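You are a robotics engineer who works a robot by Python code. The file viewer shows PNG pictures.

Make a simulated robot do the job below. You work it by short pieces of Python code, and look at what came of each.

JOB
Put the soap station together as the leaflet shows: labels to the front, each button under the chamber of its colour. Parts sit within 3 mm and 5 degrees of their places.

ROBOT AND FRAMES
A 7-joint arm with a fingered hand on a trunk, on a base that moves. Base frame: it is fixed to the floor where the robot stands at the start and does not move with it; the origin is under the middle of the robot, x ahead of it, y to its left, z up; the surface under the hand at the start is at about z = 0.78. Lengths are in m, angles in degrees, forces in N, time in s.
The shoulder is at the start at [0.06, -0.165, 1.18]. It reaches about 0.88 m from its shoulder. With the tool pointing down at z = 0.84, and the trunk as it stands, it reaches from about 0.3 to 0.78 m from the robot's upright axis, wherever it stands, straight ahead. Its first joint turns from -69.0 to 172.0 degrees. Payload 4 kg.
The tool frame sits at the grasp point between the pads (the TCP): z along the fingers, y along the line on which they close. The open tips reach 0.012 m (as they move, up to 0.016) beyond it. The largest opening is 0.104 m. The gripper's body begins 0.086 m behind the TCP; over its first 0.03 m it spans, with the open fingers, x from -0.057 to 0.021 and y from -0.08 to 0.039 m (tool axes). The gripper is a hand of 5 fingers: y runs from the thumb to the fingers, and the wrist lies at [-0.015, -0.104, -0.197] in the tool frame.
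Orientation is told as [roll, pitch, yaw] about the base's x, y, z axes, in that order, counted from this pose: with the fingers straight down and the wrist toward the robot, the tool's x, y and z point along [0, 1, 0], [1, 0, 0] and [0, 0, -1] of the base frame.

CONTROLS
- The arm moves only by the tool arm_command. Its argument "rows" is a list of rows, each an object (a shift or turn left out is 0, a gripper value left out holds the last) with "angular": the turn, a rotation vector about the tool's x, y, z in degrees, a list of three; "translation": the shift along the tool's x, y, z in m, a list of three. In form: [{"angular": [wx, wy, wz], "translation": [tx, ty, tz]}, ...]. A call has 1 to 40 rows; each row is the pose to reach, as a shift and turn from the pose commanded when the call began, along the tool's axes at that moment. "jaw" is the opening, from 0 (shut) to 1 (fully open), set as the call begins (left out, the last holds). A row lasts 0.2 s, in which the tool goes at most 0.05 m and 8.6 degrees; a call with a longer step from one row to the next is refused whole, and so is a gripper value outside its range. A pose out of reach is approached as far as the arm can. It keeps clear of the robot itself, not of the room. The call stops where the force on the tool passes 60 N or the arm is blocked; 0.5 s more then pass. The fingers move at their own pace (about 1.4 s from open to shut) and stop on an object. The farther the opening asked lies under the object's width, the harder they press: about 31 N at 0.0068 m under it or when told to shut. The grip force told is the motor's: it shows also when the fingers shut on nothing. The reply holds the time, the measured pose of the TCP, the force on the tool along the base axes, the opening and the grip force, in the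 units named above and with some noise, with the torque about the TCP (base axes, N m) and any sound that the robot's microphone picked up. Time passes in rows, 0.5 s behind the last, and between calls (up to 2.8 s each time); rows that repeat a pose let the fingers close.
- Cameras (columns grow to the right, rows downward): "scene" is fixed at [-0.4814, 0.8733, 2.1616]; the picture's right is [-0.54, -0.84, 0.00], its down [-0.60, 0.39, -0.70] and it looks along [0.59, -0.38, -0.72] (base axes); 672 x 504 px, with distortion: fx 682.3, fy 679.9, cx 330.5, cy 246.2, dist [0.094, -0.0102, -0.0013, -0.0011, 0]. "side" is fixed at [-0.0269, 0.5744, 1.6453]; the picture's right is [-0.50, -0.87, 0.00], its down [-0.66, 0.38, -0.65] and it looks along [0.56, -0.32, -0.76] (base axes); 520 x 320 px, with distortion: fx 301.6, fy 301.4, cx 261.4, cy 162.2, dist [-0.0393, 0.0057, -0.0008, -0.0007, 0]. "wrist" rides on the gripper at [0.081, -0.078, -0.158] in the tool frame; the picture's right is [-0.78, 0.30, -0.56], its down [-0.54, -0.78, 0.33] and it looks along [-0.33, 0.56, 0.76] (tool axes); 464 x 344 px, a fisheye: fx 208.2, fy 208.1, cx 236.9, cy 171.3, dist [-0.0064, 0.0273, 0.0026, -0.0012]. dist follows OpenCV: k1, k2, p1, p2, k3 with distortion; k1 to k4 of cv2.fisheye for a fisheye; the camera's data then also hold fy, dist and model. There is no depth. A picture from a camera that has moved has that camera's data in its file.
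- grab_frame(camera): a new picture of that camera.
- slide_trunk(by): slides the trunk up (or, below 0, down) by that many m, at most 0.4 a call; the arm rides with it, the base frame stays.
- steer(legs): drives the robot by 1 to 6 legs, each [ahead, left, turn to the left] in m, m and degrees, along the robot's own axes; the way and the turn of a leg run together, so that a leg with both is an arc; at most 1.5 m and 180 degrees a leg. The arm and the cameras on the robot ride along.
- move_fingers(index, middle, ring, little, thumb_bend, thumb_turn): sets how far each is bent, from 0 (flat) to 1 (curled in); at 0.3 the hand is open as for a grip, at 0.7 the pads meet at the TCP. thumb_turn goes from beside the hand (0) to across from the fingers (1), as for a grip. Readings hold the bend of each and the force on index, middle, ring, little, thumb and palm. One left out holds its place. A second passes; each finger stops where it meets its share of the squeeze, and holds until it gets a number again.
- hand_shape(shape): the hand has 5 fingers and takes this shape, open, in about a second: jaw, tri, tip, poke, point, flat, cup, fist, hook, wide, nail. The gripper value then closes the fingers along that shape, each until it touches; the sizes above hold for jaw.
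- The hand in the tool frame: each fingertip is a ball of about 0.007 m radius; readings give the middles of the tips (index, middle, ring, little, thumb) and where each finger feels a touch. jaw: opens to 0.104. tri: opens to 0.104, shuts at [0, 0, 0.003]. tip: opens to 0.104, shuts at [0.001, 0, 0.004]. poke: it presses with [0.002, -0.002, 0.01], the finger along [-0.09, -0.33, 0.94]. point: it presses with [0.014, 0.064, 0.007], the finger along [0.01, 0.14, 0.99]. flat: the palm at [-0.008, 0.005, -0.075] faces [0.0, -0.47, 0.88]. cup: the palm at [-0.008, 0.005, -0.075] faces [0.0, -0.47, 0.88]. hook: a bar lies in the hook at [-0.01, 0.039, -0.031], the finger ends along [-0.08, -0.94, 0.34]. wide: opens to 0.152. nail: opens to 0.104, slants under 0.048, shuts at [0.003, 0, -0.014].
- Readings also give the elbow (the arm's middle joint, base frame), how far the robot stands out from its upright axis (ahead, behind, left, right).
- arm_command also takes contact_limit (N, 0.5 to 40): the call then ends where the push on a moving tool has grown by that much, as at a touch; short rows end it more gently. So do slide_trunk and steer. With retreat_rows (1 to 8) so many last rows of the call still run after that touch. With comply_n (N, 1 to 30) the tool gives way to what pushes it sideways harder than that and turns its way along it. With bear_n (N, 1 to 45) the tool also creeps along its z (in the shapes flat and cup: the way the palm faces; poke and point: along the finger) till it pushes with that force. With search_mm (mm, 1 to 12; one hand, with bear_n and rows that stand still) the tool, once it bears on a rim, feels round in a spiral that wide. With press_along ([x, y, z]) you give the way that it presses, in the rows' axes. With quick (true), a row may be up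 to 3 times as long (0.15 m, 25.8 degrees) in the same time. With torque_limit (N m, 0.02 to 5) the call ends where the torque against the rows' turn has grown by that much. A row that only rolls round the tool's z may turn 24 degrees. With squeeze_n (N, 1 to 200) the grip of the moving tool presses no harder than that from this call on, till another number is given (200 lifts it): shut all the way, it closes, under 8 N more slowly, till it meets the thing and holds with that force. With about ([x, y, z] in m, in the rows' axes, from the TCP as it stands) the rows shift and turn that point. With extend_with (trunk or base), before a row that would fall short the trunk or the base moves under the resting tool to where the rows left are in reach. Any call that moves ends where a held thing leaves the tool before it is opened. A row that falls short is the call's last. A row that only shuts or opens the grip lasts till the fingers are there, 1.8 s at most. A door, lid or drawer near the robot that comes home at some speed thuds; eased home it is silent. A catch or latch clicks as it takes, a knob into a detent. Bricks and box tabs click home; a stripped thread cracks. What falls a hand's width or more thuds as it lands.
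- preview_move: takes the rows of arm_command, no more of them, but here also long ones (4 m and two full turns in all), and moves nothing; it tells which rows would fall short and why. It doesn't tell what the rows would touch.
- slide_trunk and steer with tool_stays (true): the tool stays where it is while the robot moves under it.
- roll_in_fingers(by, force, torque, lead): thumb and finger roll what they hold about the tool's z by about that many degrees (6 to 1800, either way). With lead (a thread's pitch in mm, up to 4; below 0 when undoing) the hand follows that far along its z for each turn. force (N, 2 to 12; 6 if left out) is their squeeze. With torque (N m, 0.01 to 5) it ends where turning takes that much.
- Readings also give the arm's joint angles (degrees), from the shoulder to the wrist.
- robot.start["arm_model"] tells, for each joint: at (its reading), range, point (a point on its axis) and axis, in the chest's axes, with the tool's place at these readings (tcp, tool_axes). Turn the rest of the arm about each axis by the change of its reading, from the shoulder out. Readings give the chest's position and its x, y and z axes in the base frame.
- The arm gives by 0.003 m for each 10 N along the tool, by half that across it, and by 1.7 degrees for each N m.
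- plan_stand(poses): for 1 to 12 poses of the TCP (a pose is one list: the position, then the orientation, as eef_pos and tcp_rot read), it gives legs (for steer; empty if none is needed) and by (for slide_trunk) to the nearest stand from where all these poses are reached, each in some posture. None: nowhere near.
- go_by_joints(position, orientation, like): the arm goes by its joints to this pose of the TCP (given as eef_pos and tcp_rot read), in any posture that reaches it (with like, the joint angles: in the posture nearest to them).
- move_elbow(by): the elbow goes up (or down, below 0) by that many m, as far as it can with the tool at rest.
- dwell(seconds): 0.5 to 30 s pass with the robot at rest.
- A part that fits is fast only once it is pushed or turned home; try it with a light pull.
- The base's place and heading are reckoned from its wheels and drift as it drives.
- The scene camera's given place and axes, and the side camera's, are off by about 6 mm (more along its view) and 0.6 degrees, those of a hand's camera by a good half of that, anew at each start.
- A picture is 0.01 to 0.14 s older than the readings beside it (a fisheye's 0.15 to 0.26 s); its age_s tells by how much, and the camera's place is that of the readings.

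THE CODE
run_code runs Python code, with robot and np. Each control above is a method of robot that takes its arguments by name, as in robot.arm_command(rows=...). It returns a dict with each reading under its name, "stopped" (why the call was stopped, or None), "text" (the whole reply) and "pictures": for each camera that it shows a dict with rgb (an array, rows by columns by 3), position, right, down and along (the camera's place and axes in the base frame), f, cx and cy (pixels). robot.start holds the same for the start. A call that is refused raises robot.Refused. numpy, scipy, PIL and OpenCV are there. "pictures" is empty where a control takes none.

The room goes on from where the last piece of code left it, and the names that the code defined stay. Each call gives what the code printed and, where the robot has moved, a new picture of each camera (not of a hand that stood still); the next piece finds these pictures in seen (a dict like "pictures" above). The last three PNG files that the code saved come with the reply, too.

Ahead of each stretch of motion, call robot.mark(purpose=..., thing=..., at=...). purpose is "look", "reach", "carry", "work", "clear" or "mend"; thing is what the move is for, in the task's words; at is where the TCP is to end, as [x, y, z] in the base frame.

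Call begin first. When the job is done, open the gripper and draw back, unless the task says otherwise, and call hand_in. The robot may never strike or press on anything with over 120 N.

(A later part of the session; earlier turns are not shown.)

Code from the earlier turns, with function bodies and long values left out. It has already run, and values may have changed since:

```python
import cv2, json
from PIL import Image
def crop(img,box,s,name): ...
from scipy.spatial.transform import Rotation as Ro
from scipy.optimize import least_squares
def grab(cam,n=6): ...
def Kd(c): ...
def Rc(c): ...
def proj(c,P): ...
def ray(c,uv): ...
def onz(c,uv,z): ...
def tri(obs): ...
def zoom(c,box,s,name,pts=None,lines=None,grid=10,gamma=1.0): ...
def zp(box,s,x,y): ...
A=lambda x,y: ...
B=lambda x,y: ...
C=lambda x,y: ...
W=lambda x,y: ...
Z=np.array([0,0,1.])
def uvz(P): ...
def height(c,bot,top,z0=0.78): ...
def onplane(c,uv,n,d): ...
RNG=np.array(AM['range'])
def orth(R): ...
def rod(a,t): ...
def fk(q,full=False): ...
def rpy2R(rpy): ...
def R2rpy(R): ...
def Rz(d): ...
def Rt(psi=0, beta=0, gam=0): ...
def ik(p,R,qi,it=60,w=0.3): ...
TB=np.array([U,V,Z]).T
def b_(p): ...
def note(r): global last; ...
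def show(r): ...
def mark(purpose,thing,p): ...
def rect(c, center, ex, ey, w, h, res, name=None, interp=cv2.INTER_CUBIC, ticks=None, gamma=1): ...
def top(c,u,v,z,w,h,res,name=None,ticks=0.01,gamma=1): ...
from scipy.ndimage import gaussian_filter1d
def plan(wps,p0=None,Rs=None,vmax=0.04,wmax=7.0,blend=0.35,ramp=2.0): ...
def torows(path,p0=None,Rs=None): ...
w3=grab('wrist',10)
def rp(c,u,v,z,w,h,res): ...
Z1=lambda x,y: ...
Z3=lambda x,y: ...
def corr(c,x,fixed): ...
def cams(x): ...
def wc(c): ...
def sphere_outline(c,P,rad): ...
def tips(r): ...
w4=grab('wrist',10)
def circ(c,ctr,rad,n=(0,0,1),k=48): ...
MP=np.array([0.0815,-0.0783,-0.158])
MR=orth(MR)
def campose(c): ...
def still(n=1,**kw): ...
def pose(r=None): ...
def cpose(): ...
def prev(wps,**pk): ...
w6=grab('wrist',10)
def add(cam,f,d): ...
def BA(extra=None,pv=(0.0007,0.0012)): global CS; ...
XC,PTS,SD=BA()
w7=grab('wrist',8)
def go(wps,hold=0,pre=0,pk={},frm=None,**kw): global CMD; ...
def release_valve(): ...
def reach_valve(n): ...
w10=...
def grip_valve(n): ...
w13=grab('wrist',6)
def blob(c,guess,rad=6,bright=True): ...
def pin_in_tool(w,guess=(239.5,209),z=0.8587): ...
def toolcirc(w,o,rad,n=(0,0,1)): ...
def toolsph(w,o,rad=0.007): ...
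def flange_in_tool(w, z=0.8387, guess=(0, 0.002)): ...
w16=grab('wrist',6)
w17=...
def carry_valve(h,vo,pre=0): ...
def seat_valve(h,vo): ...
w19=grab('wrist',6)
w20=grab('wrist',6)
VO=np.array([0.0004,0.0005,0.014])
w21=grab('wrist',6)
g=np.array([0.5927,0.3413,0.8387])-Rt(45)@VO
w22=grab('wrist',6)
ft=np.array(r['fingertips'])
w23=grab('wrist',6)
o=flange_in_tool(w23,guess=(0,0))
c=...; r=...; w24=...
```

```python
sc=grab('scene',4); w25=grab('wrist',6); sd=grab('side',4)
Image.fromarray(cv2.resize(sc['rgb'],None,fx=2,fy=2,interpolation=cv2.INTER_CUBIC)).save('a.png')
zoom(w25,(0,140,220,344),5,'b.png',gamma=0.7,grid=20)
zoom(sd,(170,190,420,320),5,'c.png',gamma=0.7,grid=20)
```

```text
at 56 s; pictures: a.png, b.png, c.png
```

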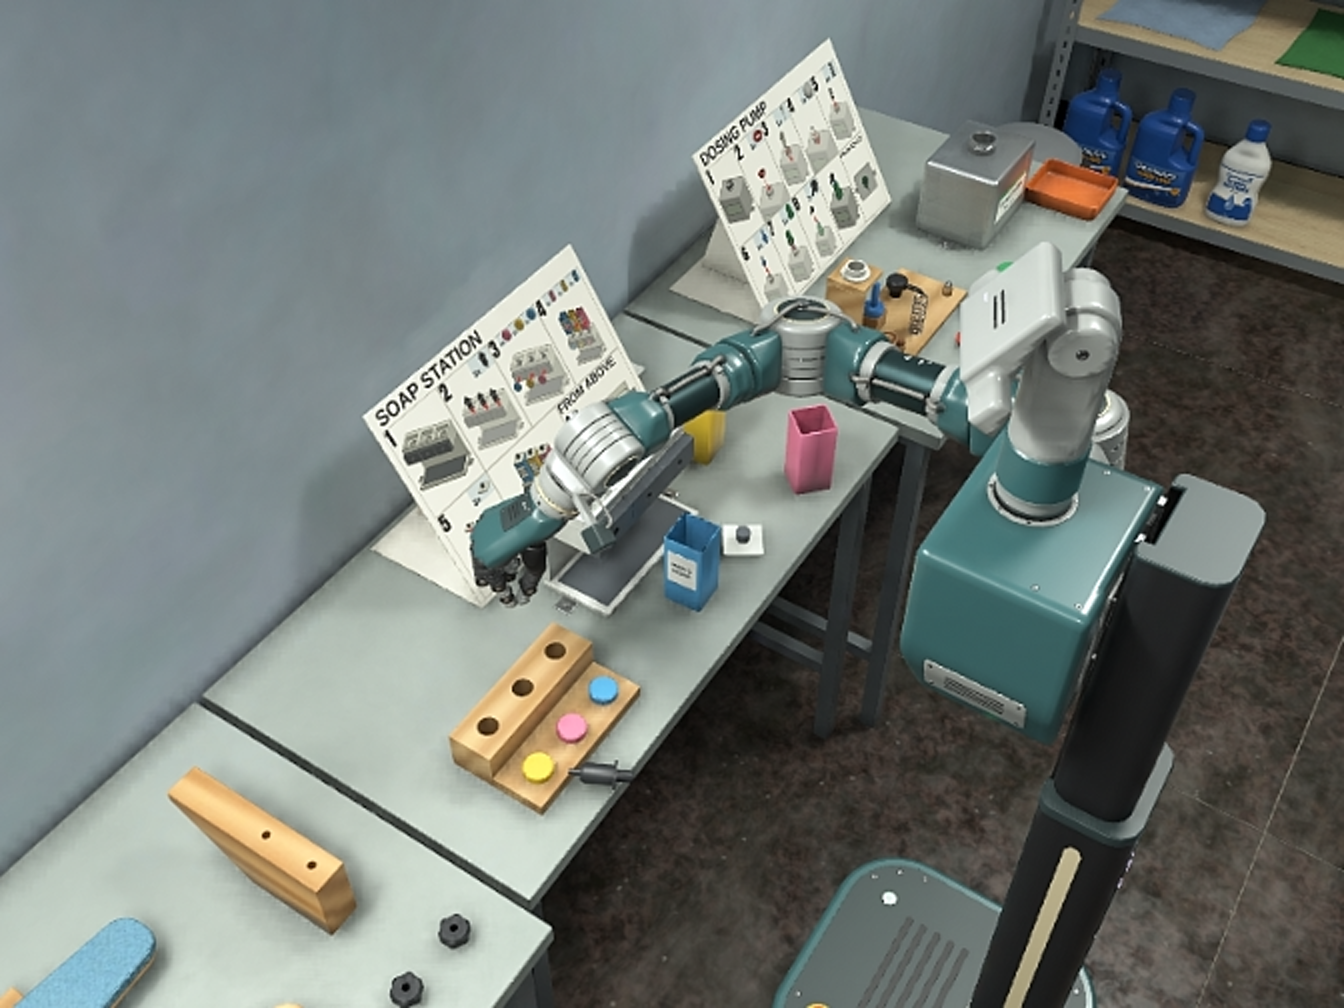

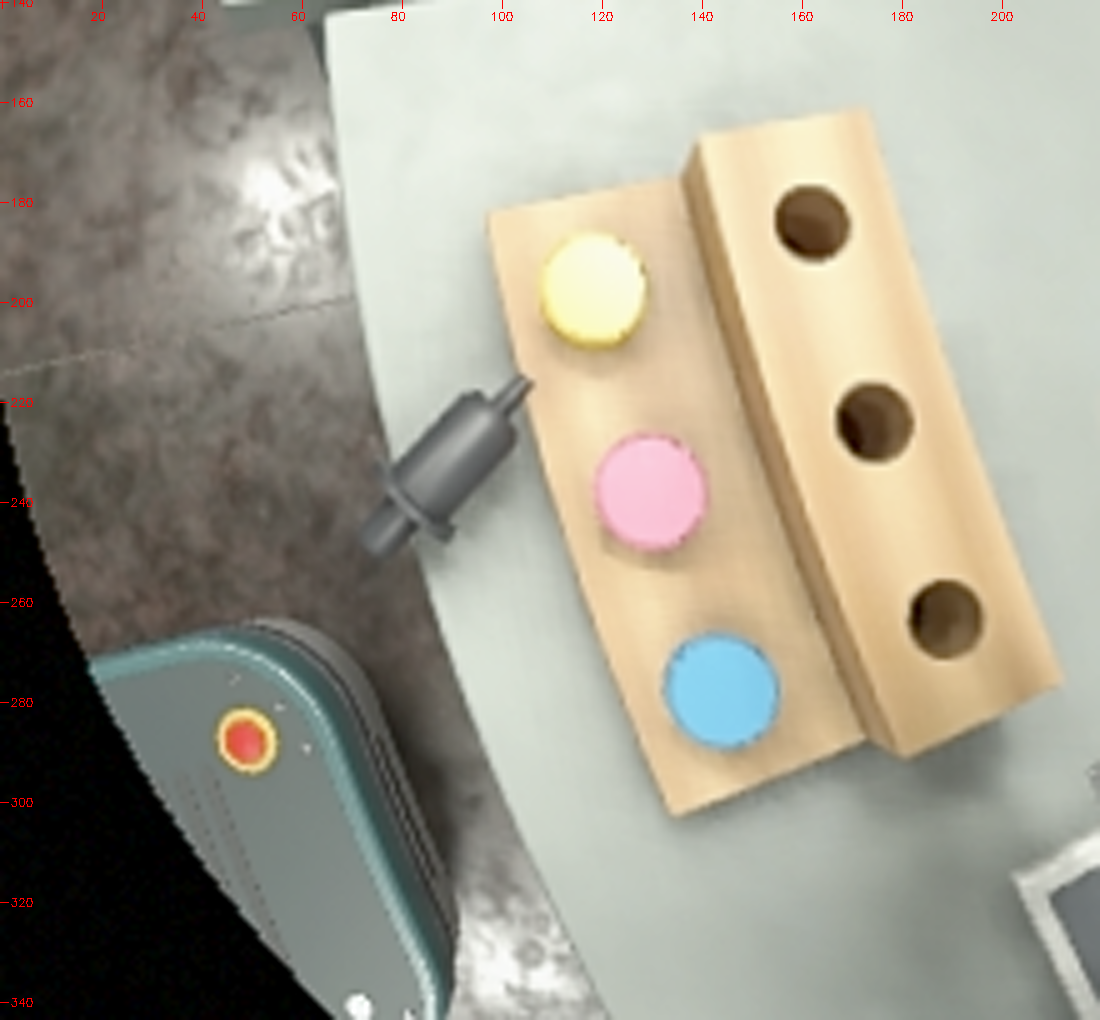

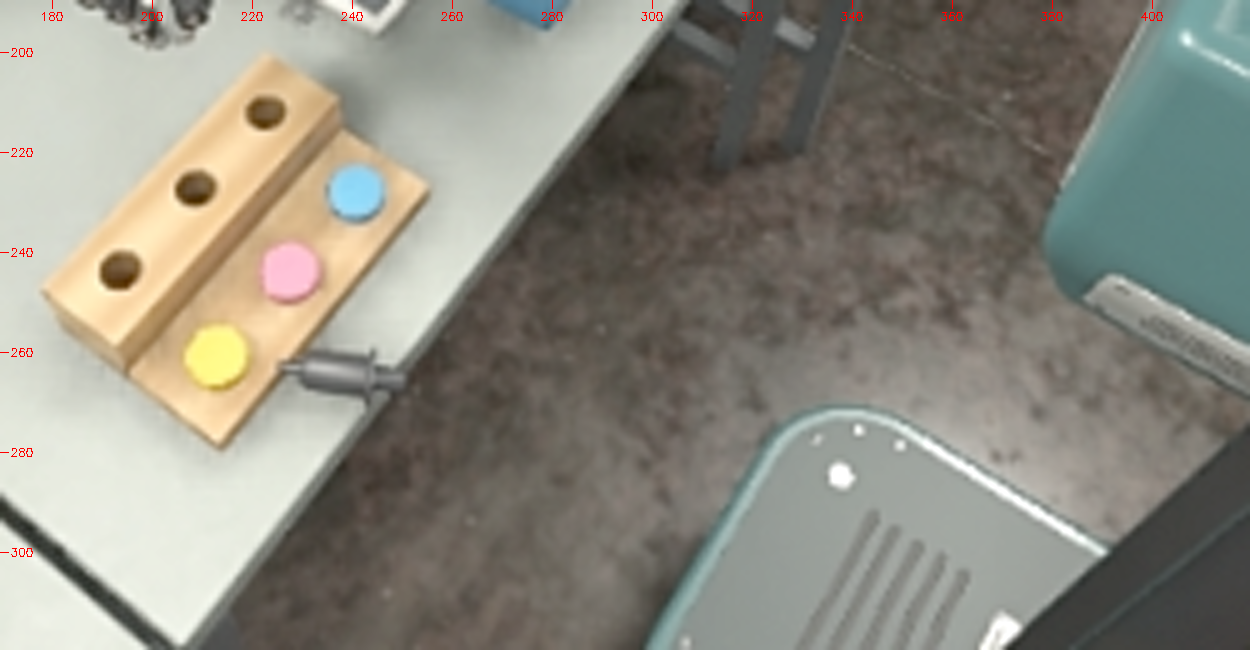

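```python
print('diff',np.abs(w25['rgb'][205:260,65:115].astype(float)-w24['rgb'][205:260,65:115]).mean(),np.abs(w25['rgb'][160:200,140:180].astype(float)-w24['rgb'][160:200,140:180]).mean())
sc25=grab('scene',10); sd25=grab('side',10); w25=grab('wrist',12); c=wc(w25)
top(c,0.48,0.29,0.797,0.14,0.14,0.00012,'a.png',gamma=0.8)
a=zoom(sc25,(275,365,325,405),14,None,gamma=0.8,grid=5); b=zoom(sd25,(218,250,258,282),17.5,None,gamma=0.8,grid=5)
Image.fromarray(np.vstack([a,b])).save('b.png')
zoom(w25,(60,200,125,265),14,'c.png',gamma=0.8,grid=5)
print(cpose()[0], uvz(c['position']))
```

```text
diff 0.42218181818181816 0.43583333333333335
[0.5968 0.2652 0.9889] [0.4872 0.2697 1.1458]
at 56 s; pictures: a.png, b.png, c.png
```

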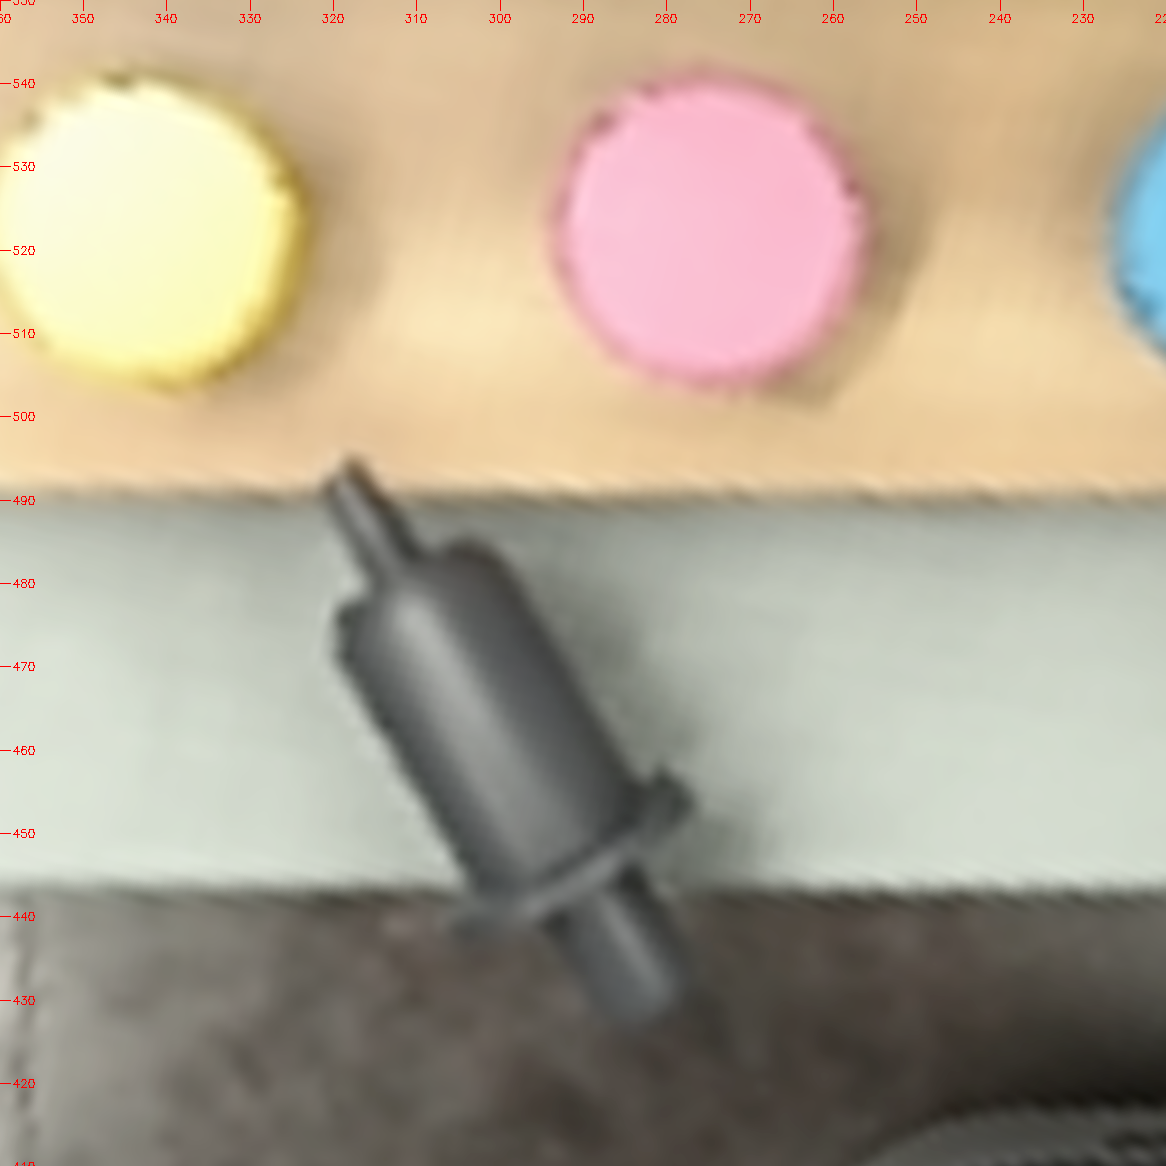

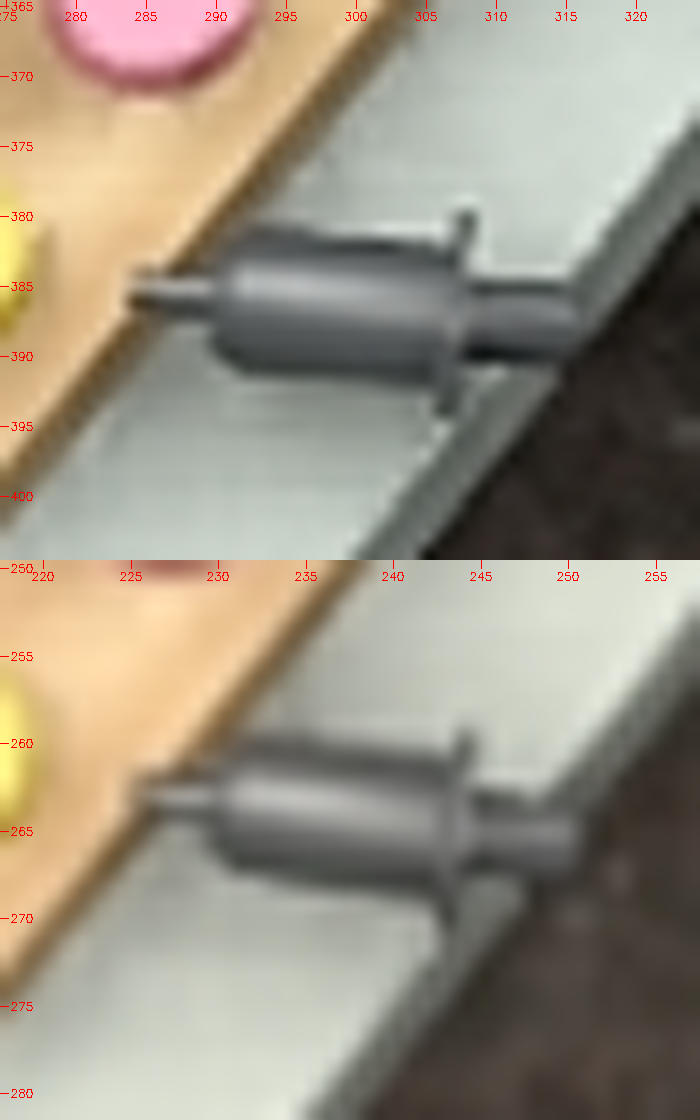

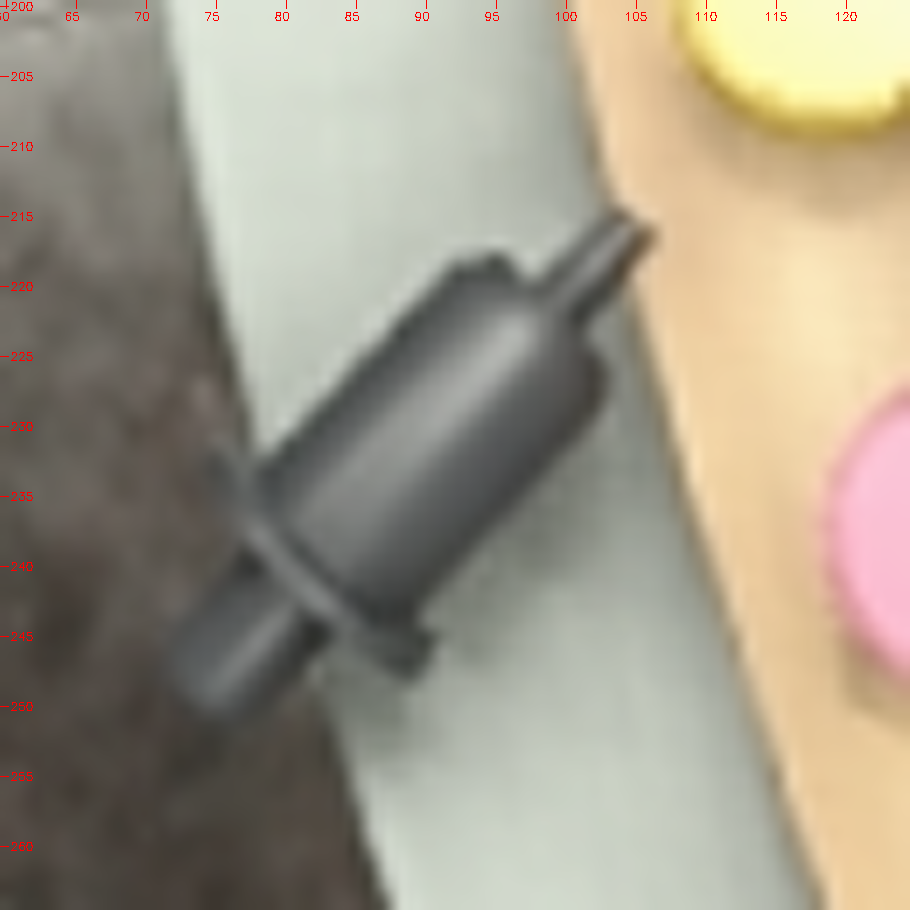

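```python
T25=rp(c,0.48,0.29,0.797,0.14,0.14,0.00012)
SCz=lambda x,y: zp((275,365),14,x,y); SDz=lambda x,y: zp((218,250),17.5,x,y-560)
F_,e=tri([(c,T25(566,855)),(CS['sc'],SCz(456,314)),(CS['sd'],SDz(458,833))]); print(uvz(F_),e)
N_,e=tri([(c,T25(338,470)),(CS['sc'],SCz(128,288)),(CS['sd'],SDz(135,793))]); print(uvz(N_),e)
E_,e=tri([(c,T25(403,575)),(CS['sc'],SCz(212,300)),(CS['sd'],SDz(212,802))]); print(uvz(E_),e)
print('buttons check',[uvz(onz(c,T25(*xy),0.8115))[0] for xy in((712,235),)],PTS['bP'])
ST=uvz(last['chest position']); print(ST, last['joint angles'])
qn=np.array(last['joint angles']); pc,Rcur=cpose(); print(fk(qn)[0]+ST,pc)
ax=np.radians(30.7); a_h=np.array([np.cos(ax),np.sin(ax),0]); G=np.array([0.4474,0.292,0.799])+0.014*a_h
def chk(p,R,qi,name=''):
    q,e=ik(np.array(p)-ST,R,qi); mg=np.minimum(q-RNG[:,0],RNG[:,1]-q); pts=fk(q,True)[2]+ST
    print('%-10s'%name,np.round(q),'err %.4f margin %.0f'%(e,mg.min()),'elbow',pts[3].round(3),'wrist',pts[5].round(3),'cam',(np.array(p)+R@MP).round(3)); return q
for b in(0,30,45,55,65):
    q=chk(G,Rt(120.7,b),qn,'pick%d'%b)
    for ps in(0,45,90,135): chk((0.651,0.063,0.955),Rt(ps,b-90),q,'  pl%d'%ps)
```

```text
[0.4473 0.2932 0.7924] [array([ 0.1, -0.6]), array([0.3, 0.3]), array([ 0.1, -0.4])]
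[0.4941 0.3203 0.7957] [array([ 0.2, -0.5]), array([0.4, 0.4]), array([ 0. , -0.4])]
[0.4822 0.3133 0.7938] [array([ 0.6, -1. ]), array([0.3, 0.2]), array([ 0.4, -0.2])]
buttons check [array([0.5203, 0.2743, 0.8115])] [0.5211 0.276  0.8115]
[0.0712 0.0726 1.1825] [81.5, 9.3, -79.1, 92.2, 59.4, -69.9, 38.5]
[0.5941 0.2686 0.9914] [0.5968 0.2652 0.9889]
pick0      [ 57.   2. -80.  79.  85. -67. -54.] err 0.0000 margin 25 elbow [ 0.416 -0.084  1.002] wrist [0.526 0.217 0.996] cam [0.429 0.19  0.957]
  pl0      [ 17.  20. -13.  92.  97. -41.  21.] err 0.0000 margin 43 elbow [ 0.239 -0.202  0.881] wrist [ 0.547 -0.134  0.94 ] cam [ 0.573 -0.095  1.036]
  pl45     [ 51.  12. -20.  36. 113. -96.  -5.] err 0.0000 margin 19 elbow [ 0.4   -0.153  0.988] wrist [ 0.717 -0.15   0.94 ] cam [ 0.707 -0.104  1.036]
  pl90     [  73.   -1.  -56.    2.  126. -115.  -26.] err 0.1307 margin 0 elbow [ 0.456 -0.068  1.094] wrist [ 0.761 -0.072  0.996] cam [ 0.809 -0.015  1.036]
  pl135    [  80.  -14.  -81.    2.  109. -115.  -64.] err 0.2902 margin 0 elbow [0.449 0.01  1.13 ] wrist [0.758 0.078 1.075] cam [0.818 0.119 1.036]
pick30     [ 50.  14. -83. 101.  55. -47. -49.] err 0.0000 margin 37 elbow [ 0.387 -0.151  0.971] wrist [0.439 0.166 0.977] cam [0.371 0.155 0.895]
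  pl0      [ 37.  42. -42. 103.  68. -37.  57.] err 0.0000 margin 41 elbow [ 0.297 -0.308  0.984] wrist [ 0.547 -0.115  1.041] cam [ 0.573 -0.033  1.105]
  pl45     [ 54.  23. -37.  59. 108. -83.  -7.] err 0.0000 margin 32 elbow [ 0.393 -0.211  1.008] wrist [ 0.703 -0.137  1.041] cam [ 0.664 -0.06   1.105]
  pl90     [  76.    4.  -62.   16.  117. -113.  -44.] err 0.0574 margin 2 elbow [ 0.46  -0.096  1.111] wrist [ 0.776 -0.056  1.067] cam [ 0.747 -0.015  1.105]
  pl135    [  83.   -7.  -85.   16.  110. -114.  -78.] err 0.1721 margin 1 elbow [ 0.461 -0.029  1.145] wrist [0.761 0.079 1.116] cam [0.774 0.076 1.105]
pick45     [ 48.  18. -89. 106.  34. -35. -41.] err 0.0000 margin 38 elbow [ 0.374 -0.175  0.965] wrist [0.402 0.144 0.949] cam [0.354 0.145 0.853]
  pl0      [ 38.  36. -37. 106.  54. -57.  59.] err 0.0000 margin 38 elbow [ 0.316 -0.28   0.973] wrist [ 0.547 -0.087  1.084] cam [0.573 0.009 1.124]
  pl45     [ 57.  29. -46.  70. 103. -75.  -5.] err 0.0000 margin 40 elbow [ 0.392 -0.24   1.031] wrist [ 0.683 -0.117  1.084] cam [ 0.634 -0.031  1.124]
  pl90     [  78.    3.  -58.   16.  106. -113.  -54.] err 0.0210 margin 2 elbow [ 0.463 -0.09   1.123] wrist [ 0.779 -0.046  1.093] cam [ 0.705 -0.015  1.124]
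  pl135    [  84.   -7.  -84.   16.  106. -115.  -90.] err 0.1123 margin 0 elbow [ 0.461 -0.026  1.15 ] wrist [0.761 0.085 1.125] cam [0.745 0.046 1.124]
pick55     [ 47.  20. -92. 107.  14. -28. -31.] err 0.0000 margin 37 elbow [ 0.365 -0.187  0.959] wrist [0.381 0.131 0.924] cam [0.348 0.142 0.823]
  pl0      [ 45.  36. -43. 107.  49. -65.  61.] err 0.0000 margin 37 elbow [ 0.338 -0.277  0.993] wrist [ 0.547 -0.062  1.108] cam [0.573 0.039 1.131]
  pl45     [ 61.  33. -54.  76. 100. -69.  -3.] err 0.0000 margin 46 elbow [ 0.393 -0.259  1.053] wrist [ 0.666 -0.1    1.108] cam [ 0.613 -0.009  1.131]
  pl90     [  78.    6.  -64.   23.  110. -106.  -57.] err 0.0000 margin 9 elbow [ 0.463 -0.105  1.125] wrist [ 0.776 -0.041  1.108] cam [ 0.675 -0.015  1.131]
  pl135    [  85.  -11.  -93.    5.  116. -115. -100.] err 0.0788 margin 0 elbow [ 0.456 -0.004  1.156] wrist [0.768 0.064 1.131] cam [0.723 0.025 1.131]
pick65     [ 42.  21. -93. 106.  -9. -23. -19.] err 0.0000 margin 38 elbow [ 0.346 -0.195  0.944] wrist [0.365 0.121 0.896] cam [0.347 0.141 0.792]
  pl0      [ 53.  36. -52. 107.  45. -71.  64.] err 0.0000 margin 37 elbow [ 0.364 -0.276  1.023] wrist [ 0.547 -0.034  1.127] cam [0.573 0.07  1.133]
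  pl45     [ 66.  36. -62.  83.  94. -64.   1.] err 0.0000 margin 51 elbow [ 0.395 -0.273  1.078] wrist [ 0.646 -0.079  1.127] cam [0.591 0.013 1.133]
  pl90     [ 77.  16. -68.  45. 112. -95. -52.] err 0.0000 margin 20 elbow [ 0.453 -0.165  1.114] wrist [ 0.748 -0.041  1.127] cam [ 0.644 -0.015  1.133]
  pl135    [  88.   -5. -109.   16.  -45.  112.   79.] err 0.0340 margin 3 elbow [ 0.464 -0.041  1.168] wrist [0.769 0.053 1.138] cam [0.701 0.003 1.133]
at 56 s; pictures: none, as the robot has not moved
```

```python
from scipy.ndimage import map_coordinates
def seg(a,b,step=0.004,trim=0.003):
    a=np.array(a,float);b=np.array(b,float);L=np.linalg.norm(b-a);d=(b-a)/L;t=np.arange(trim,L-trim+1e-9,step)
    return a+t[:,None]*d,np.tile(d,(len(t),1))
def cir(ctr,rad,n=(0,0,1),k=24):
    n=np.array(n,float); n/=np.linalg.norm(n); a=np.cross(n,[0.3,0.5,0.1]); a/=np.linalg.norm(a); b=np.cross(n,a); t=np.arange(k)*2*np.pi/k
    return np.array(ctr)+rad*(np.cos(t)[:,None]*a+np.sin(t)[:,None]*b), -np.sin(t)[:,None]*a+np.cos(t)[:,None]*b
def poly(ps,closed=True,**k): return [seg(ps[i],ps[(i+1)%len(ps)],**k) for i in range(len(ps)-(0 if closed else 1))]
def rack_model(holes=(1,2,3)):
    M=poly([PTS['lBR'],PTS['lFR'],PTS['lFL'],PTS['lBL']],False)+poly([PTS['hBR'],PTS['hFR'],PTS['hFL'],PTS['hBL']])
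    M+=[cir((0.5914,v,0.8348),0.0125) for i,v in zip((1,2,3),(0.2111,0.2761,0.3411)) if i in holes]
    return M
def station_model(pockets=(1,2,3)):
    M=[]
    for i in pockets:
        P=PTS['p%d'%i]; h=0.0278; M+=poly([P+[h,h,0],P+[h,-h,0],P+[-h,-h,0],P+[-h,h,0]])
    M+=[seg(PTS['tFL'],PTS['tFR']),seg(PTS['dTL'],PTS['dTR'])]
    M+=[seg(PTS['tFL'],PTS['tFL']+[0.066,0,0]),seg(PTS['tFR'],PTS['tFR']+[0.066,0,0]),seg(PTS['dTL'],PTS['dTL']+[0.014,0,0]),seg(PTS['dTR'],PTS['dTR']+[0.014,0,0])]
    return M
HM=np.zeros((344,464),np.uint8)
cv2.fillPoly(HM,[np.array([(222,188),(252,148),(290,128),(330,130),(464,220),(464,344),(335,344),(305,265),(255,275),(215,262),(205,215)])],1)
yy,xx=np.mgrid[:344,:464]; HM[np.hypot(xx-236.9,yy-171.3)>232]=1
def edges(c,P,D,rng=3.0,mask=HM,thr=6):
    uv=proj(c,P@TB.T); t=proj(c,(P+0.0005*D)@TB.T)-uv; t/=np.linalg.norm(t,axis=1)[:,None]+1e-9; n=np.c_[-t[:,1],t[:,0]]
    H,Wd=c['rgb'].shape[:2]; ok=(uv[:,0]>5)&(uv[:,0]<Wd-6)&(uv[:,1]>5)&(uv[:,1]<H-6)
    if mask is not None: ok&=mask[np.clip(uv[:,1].astype(int),0,H-1),np.clip(uv[:,0].astype(int),0,Wd-1)]==0
    s=np.arange(-rng-1,rng+1.01,0.2); img=c['rgb'].astype(np.float32); prof=0
    for k in(-1,0,1):
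        xy=(uv[:,None]+s[None,:,None]*n[:,None]+k*t[:,None]).astype(np.float32); prof=prof+cv2.remap(img,xy[...,0],xy[...,1],cv2.INTER_CUBIC)/3
    g=np.linalg.norm(gaussian_filter1d(prof,2.5,axis=1,order=1),axis=2)/0.2/1.73; g[:,:5]=0; g[:,-5:]=0
    i=(g*np.exp(-0.5*(s/(1.2*rng))**2)).argmax(1); gm=g[np.arange(len(i)),i]; ok&=(gm>thr)&(i>5)&(i<len(s)-6)
    return uv+s[i][:,None]*n,n,ok
def register(w,M,name=None,box=None,s=4,mask=HM,sp=(0.0015,0.003)):
    P=np.vstack([m[0] for m in M]); D=np.vstack([m[1] for m in M]); c0=wc(w); x=np.zeros(6); sg=np.array([sp[0]]*3+[sp[1]]*3)
    for rng in(3.5,2,1.5):
        e,n,ok=edges(corr(c0,x,0),P,D,rng,mask)
        def res(x):
            d=((proj(corr(c0,x,0),P[ok]@TB.T)-e[ok])*n[ok]).sum(1); return np.r_[np.sign(d)*np.sqrt(np.log1p((d/0.4)**2))*0.6,x/sg]
        x=least_squares(res,x,x_scale=sg).x
    c=corr(c0,x,0); d=((proj(c,P[ok]@TB.T)-e[ok])*n[ok]).sum(1)
    R=Rc(c)@(Ro.from_rotvec(XC[15:18]).as_matrix()).T; pos=c['position']-R@XC[12:15]; Rt_=R@MR.T
    c['tcp']=uvz(pos-Rt_@MP); c['R']=TB.T@Rt_
    print('reg n',ok.sum(),'med %.2f'%np.median(np.abs(d)),'tcp',c['tcp'],'vs read',((c['tcp']-campose(w)[0])*1000).round(1),'rot',np.degrees(x[3:]).round(2))
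    if name: zoom(w,box or (0,0,300,344),s,name,pts=proj(c,P[ok]@TB.T),grid=20)
    return c
c25=register(w25,rack_model(),'a.png',(60,140,240,320),6)
for w,M in((w3,rack_model(())),(w4,rack_model(())),(w10,rack_model((1,))),(w13,rack_model((1,))),(w16,rack_model((1,))),(w17,rack_model((1,))),(w21,rack_model((1,2))),(w22,rack_model((1,2))),(w23,rack_model((1,2))),(w6,station_model()+rack_model((1,))),(w7,station_model()),(w19,station_model())): register(w,M)
for nm,a,b,d in(('F',(566,855),(456,314),(458,833)),('N',(338,470),(128,288),(135,793)),('E',(403,575),(212,300),(212,802))):
    P_,e=tri([(c25,T25(*a)),(CS['sc'],SCz(*b)),(CS['sd'],SDz(*d))]); print(nm,uvz(P_),e, uvz(onz(c25,T25(*a),0.7978+{'F':0,'N':0.003,'E':0.002}[nm])))
```

```text
reg n 279 med 0.10 tcp [0.5974 0.2662 0.9877] vs read [ 0.6  1.  -1.1] rot [ 0.05 -0.11  0.03]
reg n 187 med 0.10 tcp [0.5945 0.2046 0.9007] vs read [ 0.1 -0.2 -0.6] rot [-0.09 -0.04 -0.04]
reg n 169 med 0.09 tcp [0.5881 0.2124 0.8527] vs read [-0.1 -0.1 -0.6] rot [-0.13 -0.02 -0.09]
reg n 189 med 0.10 tcp [0.5907 0.2761 0.8551] vs read [-1.9  0.1  2.2] rot [-0.1  -0.15  0.06]
reg n 185 med 0.10 tcp [0.5883 0.2744 0.852 ] vs read [-1.   0.1 -0.8] rot [-0.05 -0.13 -0.01]
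reg n 188 med 0.10 tcp [0.5919 0.274  0.8523] vs read [-1.4  0.5 -0.3] rot [-0.04 -0.15  0.04]
reg n 188 med 0.10 tcp [0.5926 0.2745 0.8531] vs read [-0.6  0.8  0.6] rot [-0.02 -0.1   0.06]
reg n 173 med 0.11 tcp [0.5933 0.3416 0.8781] vs read [-0.8  0.3 -1.1] rot [ 0.02 -0.21  0.  ]
reg n 162 med 0.11 tcp [0.5916 0.3398 0.8527] vs read [-0.6 -1.1  1.2] rot [-0.08 -0.12  0.11]
reg n 161 med 0.10 tcp [0.5925 0.3403 0.8506] vs read [-0.2  0.  -1.3] rot [ 0.02 -0.17 -0.03]
reg n 494 med 0.11 tcp [ 0.6478 -0.08    1.0205] vs read [-0.   0.3  0.8] rot [-0.11 -0.09  0.01]
reg n 231 med 0.11 tcp [ 0.6471 -0.0826  0.9446] vs read [ 0.2 -1.2  2.7] rot [-0.07  0.08  0.14]
reg n 224 med 0.15 tcp [ 0.651  -0.0092  0.9421] vs read [0.6 1.5 0.2] rot [ 0.08 -0.06  0.08]
F [0.4472 0.2938 0.7932] [array([-0.1, -0.2]), array([0.2, 0.3]), array([-0.1, -0.4])] [[0.4478 0.2931 0.7978]]
N [0.4939 0.3209 0.7968] [array([ 0. , -0.2]), array([0.3, 0.3]), array([-0.1, -0.3])] [[0.4937 0.3199 0.8008]]
E [0.4821 0.3139 0.7948] [array([ 0.4, -0.7]), array([0.2, 0.1]), array([ 0.3, -0.2])] [[0.4813 0.3124 0.7998]]
at 56 s; pictures: a.png
```

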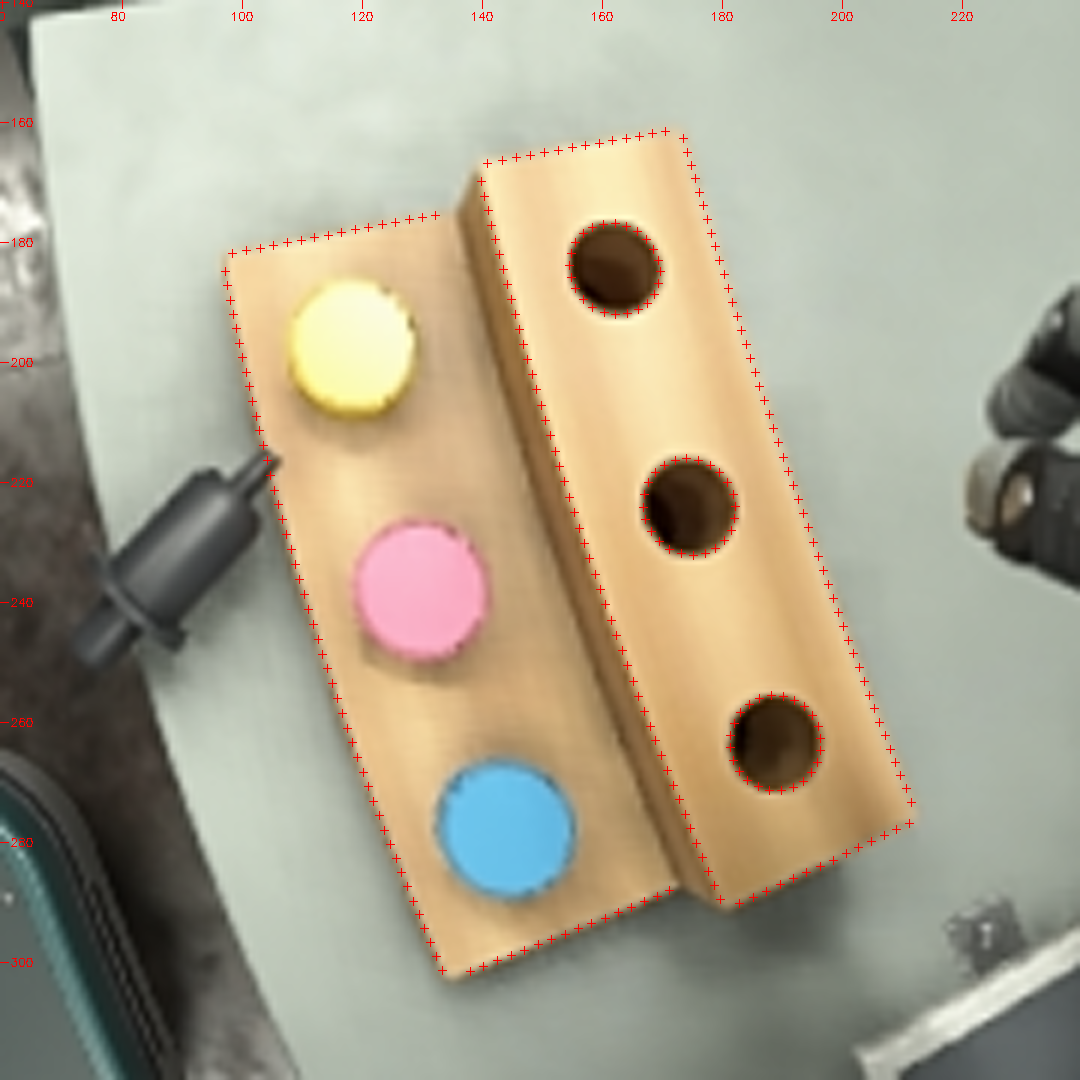

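```python
ax=np.arctan2(0.3199-0.2931,0.4937-0.4478); print(np.degrees(ax)); a_h=np.array([np.cos(ax),np.sin(ax),0])
Fv=np.array([0.4478,0.2931,0.7978]); av=a_h*np.cos(0.055)+Z*np.sin(0.055)
Rp=Rt(np.degrees(ax)+90,58); PIN=np.array([0.0005,-0.0005,0.0035])
G=Fv+0.015*av; g=G-Rp@PIN; print(g)
for ps in(-45,-20,0,45): chk((0.651,0.063,0.955),Rt(ps,-32),np.array([45,20,-92,107,14,-28,-31.]),'  pl%d'%ps)
wps=[(g+[0.01,0,0.11],Rp),(g+[0,0,0.045],Rp,0.025)]
prev(wps)
mark('mend','valve',g)
r=go(wps,jaw=0.34,hold=1); print(r['fingertips'])
w26=grab('wrist',10); c26=register(w26,rack_model(),'a.png',(60,60,330,344),4)
sc26=grab('scene',4); zoom(sc26,(240,300,400,420),7,'b.png',gamma=0.8)
```

```text
30.279715512538115
[0.4581 0.2997 0.8009]
  pl-45    [  30.    2.  -28.  113.  -13. -100.   79.] err 0.0000 margin 15 elbow [ 0.311 -0.094  0.896] wrist [0.494 0.054 1.114] cam [0.585 0.108 1.132]
  pl-20    [ 39.  26. -38. 113.  24. -83.  78.] err 0.0000 margin 31 elbow [ 0.338 -0.226  0.953] wrist [ 0.513 -0.011  1.114] cam [0.572 0.076 1.132]
  pl0      [ 47.  35. -45. 107.  47. -67.  62.] err 0.0000 margin 37 elbow [ 0.345 -0.276  0.999] wrist [ 0.547 -0.054  1.114] cam [0.573 0.048 1.132]
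  pl45     [ 62.  33. -56.  78.  98. -68.  -2.] err 0.0000 margin 47 elbow [ 0.393 -0.262  1.058] wrist [ 0.66  -0.094  1.114] cam [ 0.606 -0.003  1.132]
every row is in reach
t 60.3 uvz [0.4583 0.2983 0.8433] rot [-57.9, -0.2, 144.7] F [-0.2  0.4  0. ] T [-0.01, -0.01, -0.06] gap 0.034 grip 0.0 stop None
  q [64.7, 17.5, -107.6, 113.0, -4.0, -32.1, 1.9] ff [0.0, 0.0, 0.0, 0.0, 0.0, 0.1] bend [0.56, 0.93, 0.95, 0.96, 0.56, 1.0]
   joints allow a turn about the tool's z of: [70.0, -170.0]
   cam pose [0.457  0.2999 0.8435] err mm [-1.2  0.2 -2.4] rot err [ 0.07  0.09 -0.01]
[[0.0006, 0.0253, 0.0038], [-0.0089, -0.0036, -0.0467], [-0.0251, -0.0073, -0.0546], [-0.0363, -0.0084, -0.0624], [0.0002, -0.0259, 0.0026]]
reg n 155 med 0.13 tcp [0.4601 0.3004 0.8434] vs read [ 3.1  0.5 -0.1] rot [-0.03 -0.04  0.15]
at 60 s; pictures: scene, wrist, side, a.png, b.png
```

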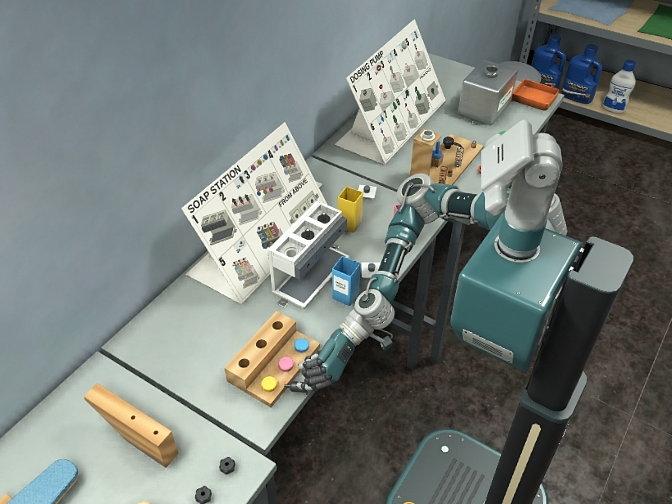

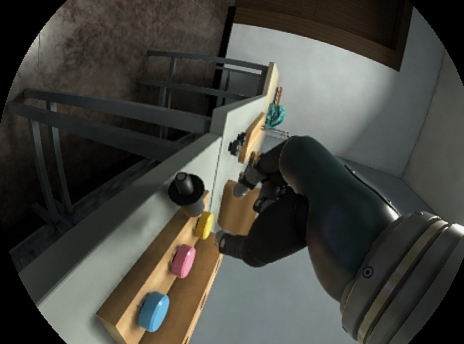

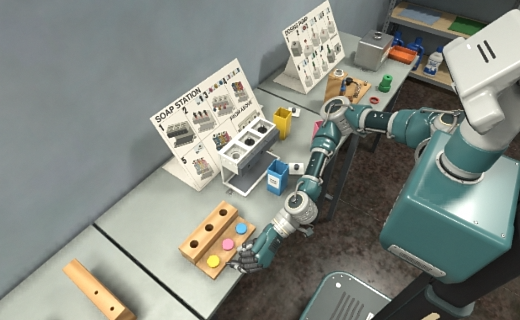

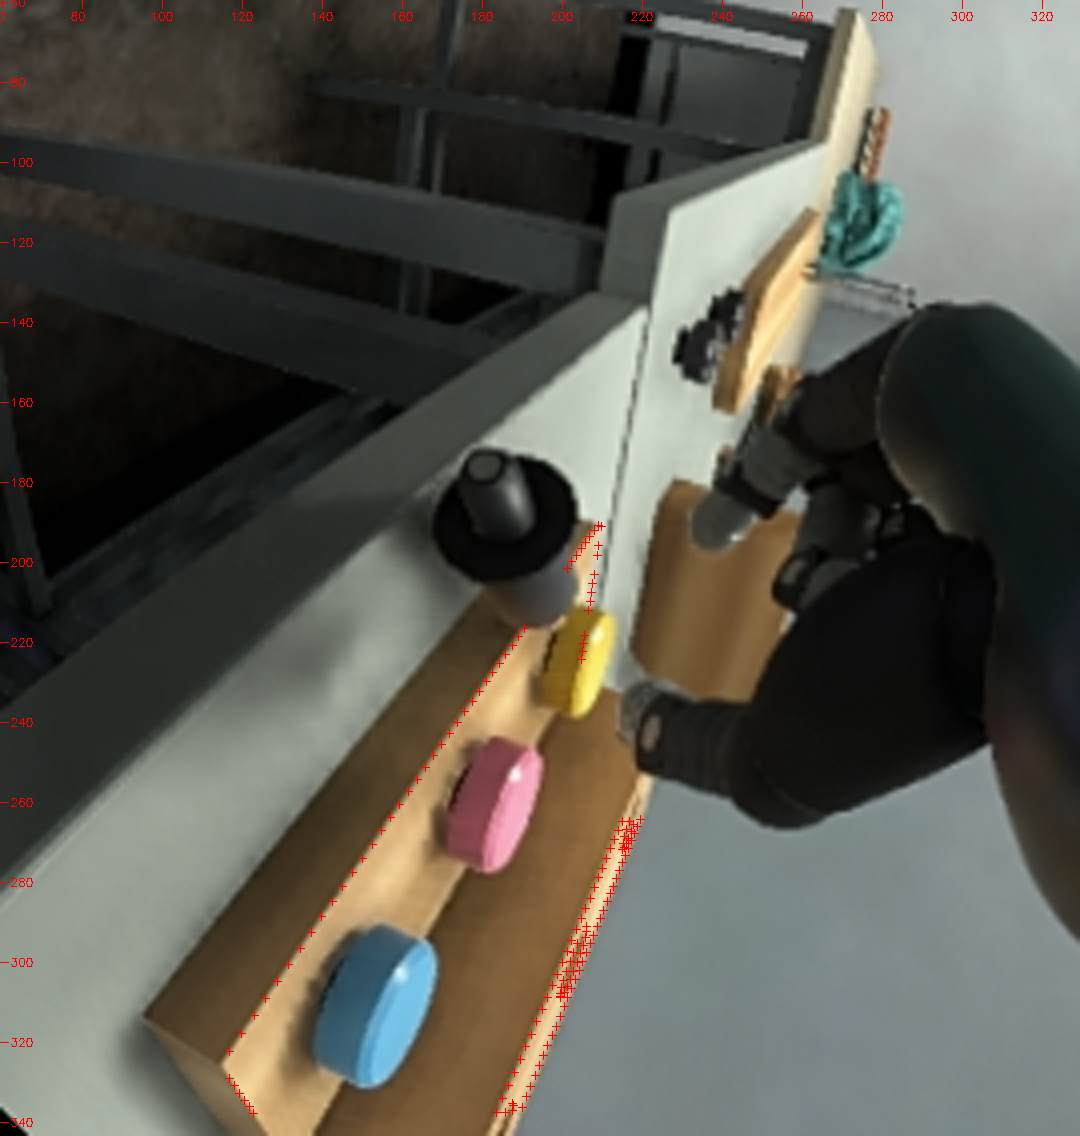

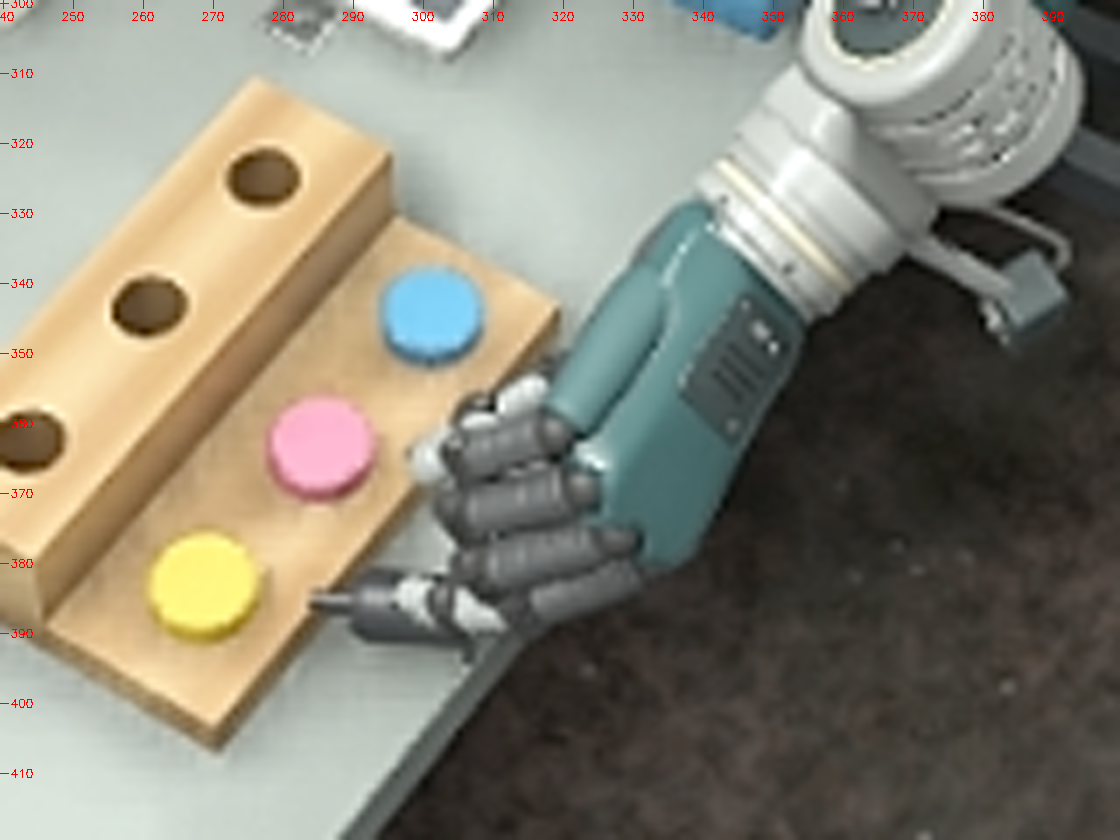

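```python
def cyl_sil(c,A_,B_,rad,step=0.003):
    A_=np.array(A_);B_=np.array(B_); d=(B_-A_)/np.linalg.norm(B_-A_); cp=uvz(c['position']); w=cp-A_; w-=d*(w@d); D=np.linalg.norm(w); w/=D; s=np.cross(d,w); k=rad/D
    return [seg(A_+rad*(k*w+sg*np.sqrt(1-k*k)*s),B_+rad*(k*w+sg*np.sqrt(1-k*k)*s),step,0) for sg in(1,-1)]
def fitmodel(views,fn,x0,sg,rngs=(3,2,1.5),thr=5):
    x=np.array(x0,float); sg=np.array(sg)
    for rng in rngs:
        E=[]
        for c,mask in views:
            M=fn(x,c); P=np.vstack([m[0] for m in M]); D=np.vstack([m[1] for m in M]); E.append(edges(c,P,D,rng,mask,thr))
        def res(x):
            out=[(x-x0)/sg]
            for (c,mask),(e,n,ok) in zip(views,E):
                P=np.vstack([m[0] for m in fn(x,c)]); d=((proj(c,P[ok]@TB.T)-e[ok])*n[ok]).sum(1); out.append(np.sign(d)*np.sqrt(np.log1p((d/0.4)**2)))
            return np.concatenate(out)
        x=least_squares(res,x,x_scale=sg).x
    return x,[proj(c,np.vstack([m[0] for m in fn(x,c)])[e[2]]@TB.T) for (c,mask),e in zip(views,E)]
def lin(A_,B_,n):
    t=np.linspace(0,1,n)[:,None]; d=(B_-A_)/np.linalg.norm(B_-A_); return A_+t*(B_-A_),np.tile(d,(n,1))
def cyl_sil(c,A_,B_,rad,n=8):
    d=(B_-A_)/np.linalg.norm(B_-A_); cp=uvz(c['position']); w=cp-A_; w-=d*(w@d); D=np.linalg.norm(w); w/=D; s=np.cross(d,w); k=rad/D
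    return [lin(A_+rad*(k*w+sg*np.sqrt(1-k*k)*s),B_+rad*(k*w+sg*np.sqrt(1-k*k)*s),n) for sg in(1,-1)]
def vfn(x,c):
    a=np.array([np.cos(x[3])*np.cos(x[4]),np.sin(x[3])*np.cos(x[4]),np.sin(x[4])]); F=x[:3]
    if c is c25: return cyl_sil(c,F+0.005*a,F+0.034*a,x[5],14)+cyl_sil(c,F+0.042*a,F+0.052*a,x[7],5)+[cir(F+k*a,x[6],a,24) for k in(-0.0015,0.0015)]
    return [cir(F,x[6],a,40)]+cyl_sil(c,F+0.02*a,F+0.034*a,x[5],5)+cyl_sil(c,F-0.008*a,F-0.018*a,0.006,4)
P_,e=tri([(c25,T25(566,855)),(c26,(186.3,189.2))]); print(uvz(P_),e)
x,pp=fitmodel([(c25,HM),(c26,HM)],vfn,np.r_[uvz(P_),ax,0.055,0.0112,0.017,0.003],[0.003]*3+[0.05,0.05,0.001,0.001,0.001]); print(x,np.degrees(x[3:5]))
a=zoom(w25,(60,200,125,265),10,None,pts=pp[0],gamma=0.7); b=zoom(w26,(155,160,220,225),10,None,pts=pp[1],gamma=0.5); Image.fromarray(np.hstack([a,b])).save('a.png')
XV=x
```

```text
[0.4472 0.2935 0.7975] [array([-0.4, -0.2]), array([-0.3,  0.7])]
[0.4463 0.2937 0.7969 0.4934 0.0871 0.0116 0.0167 0.0037] [28.2721  4.9901]
at 60 s; pictures: a.png
```

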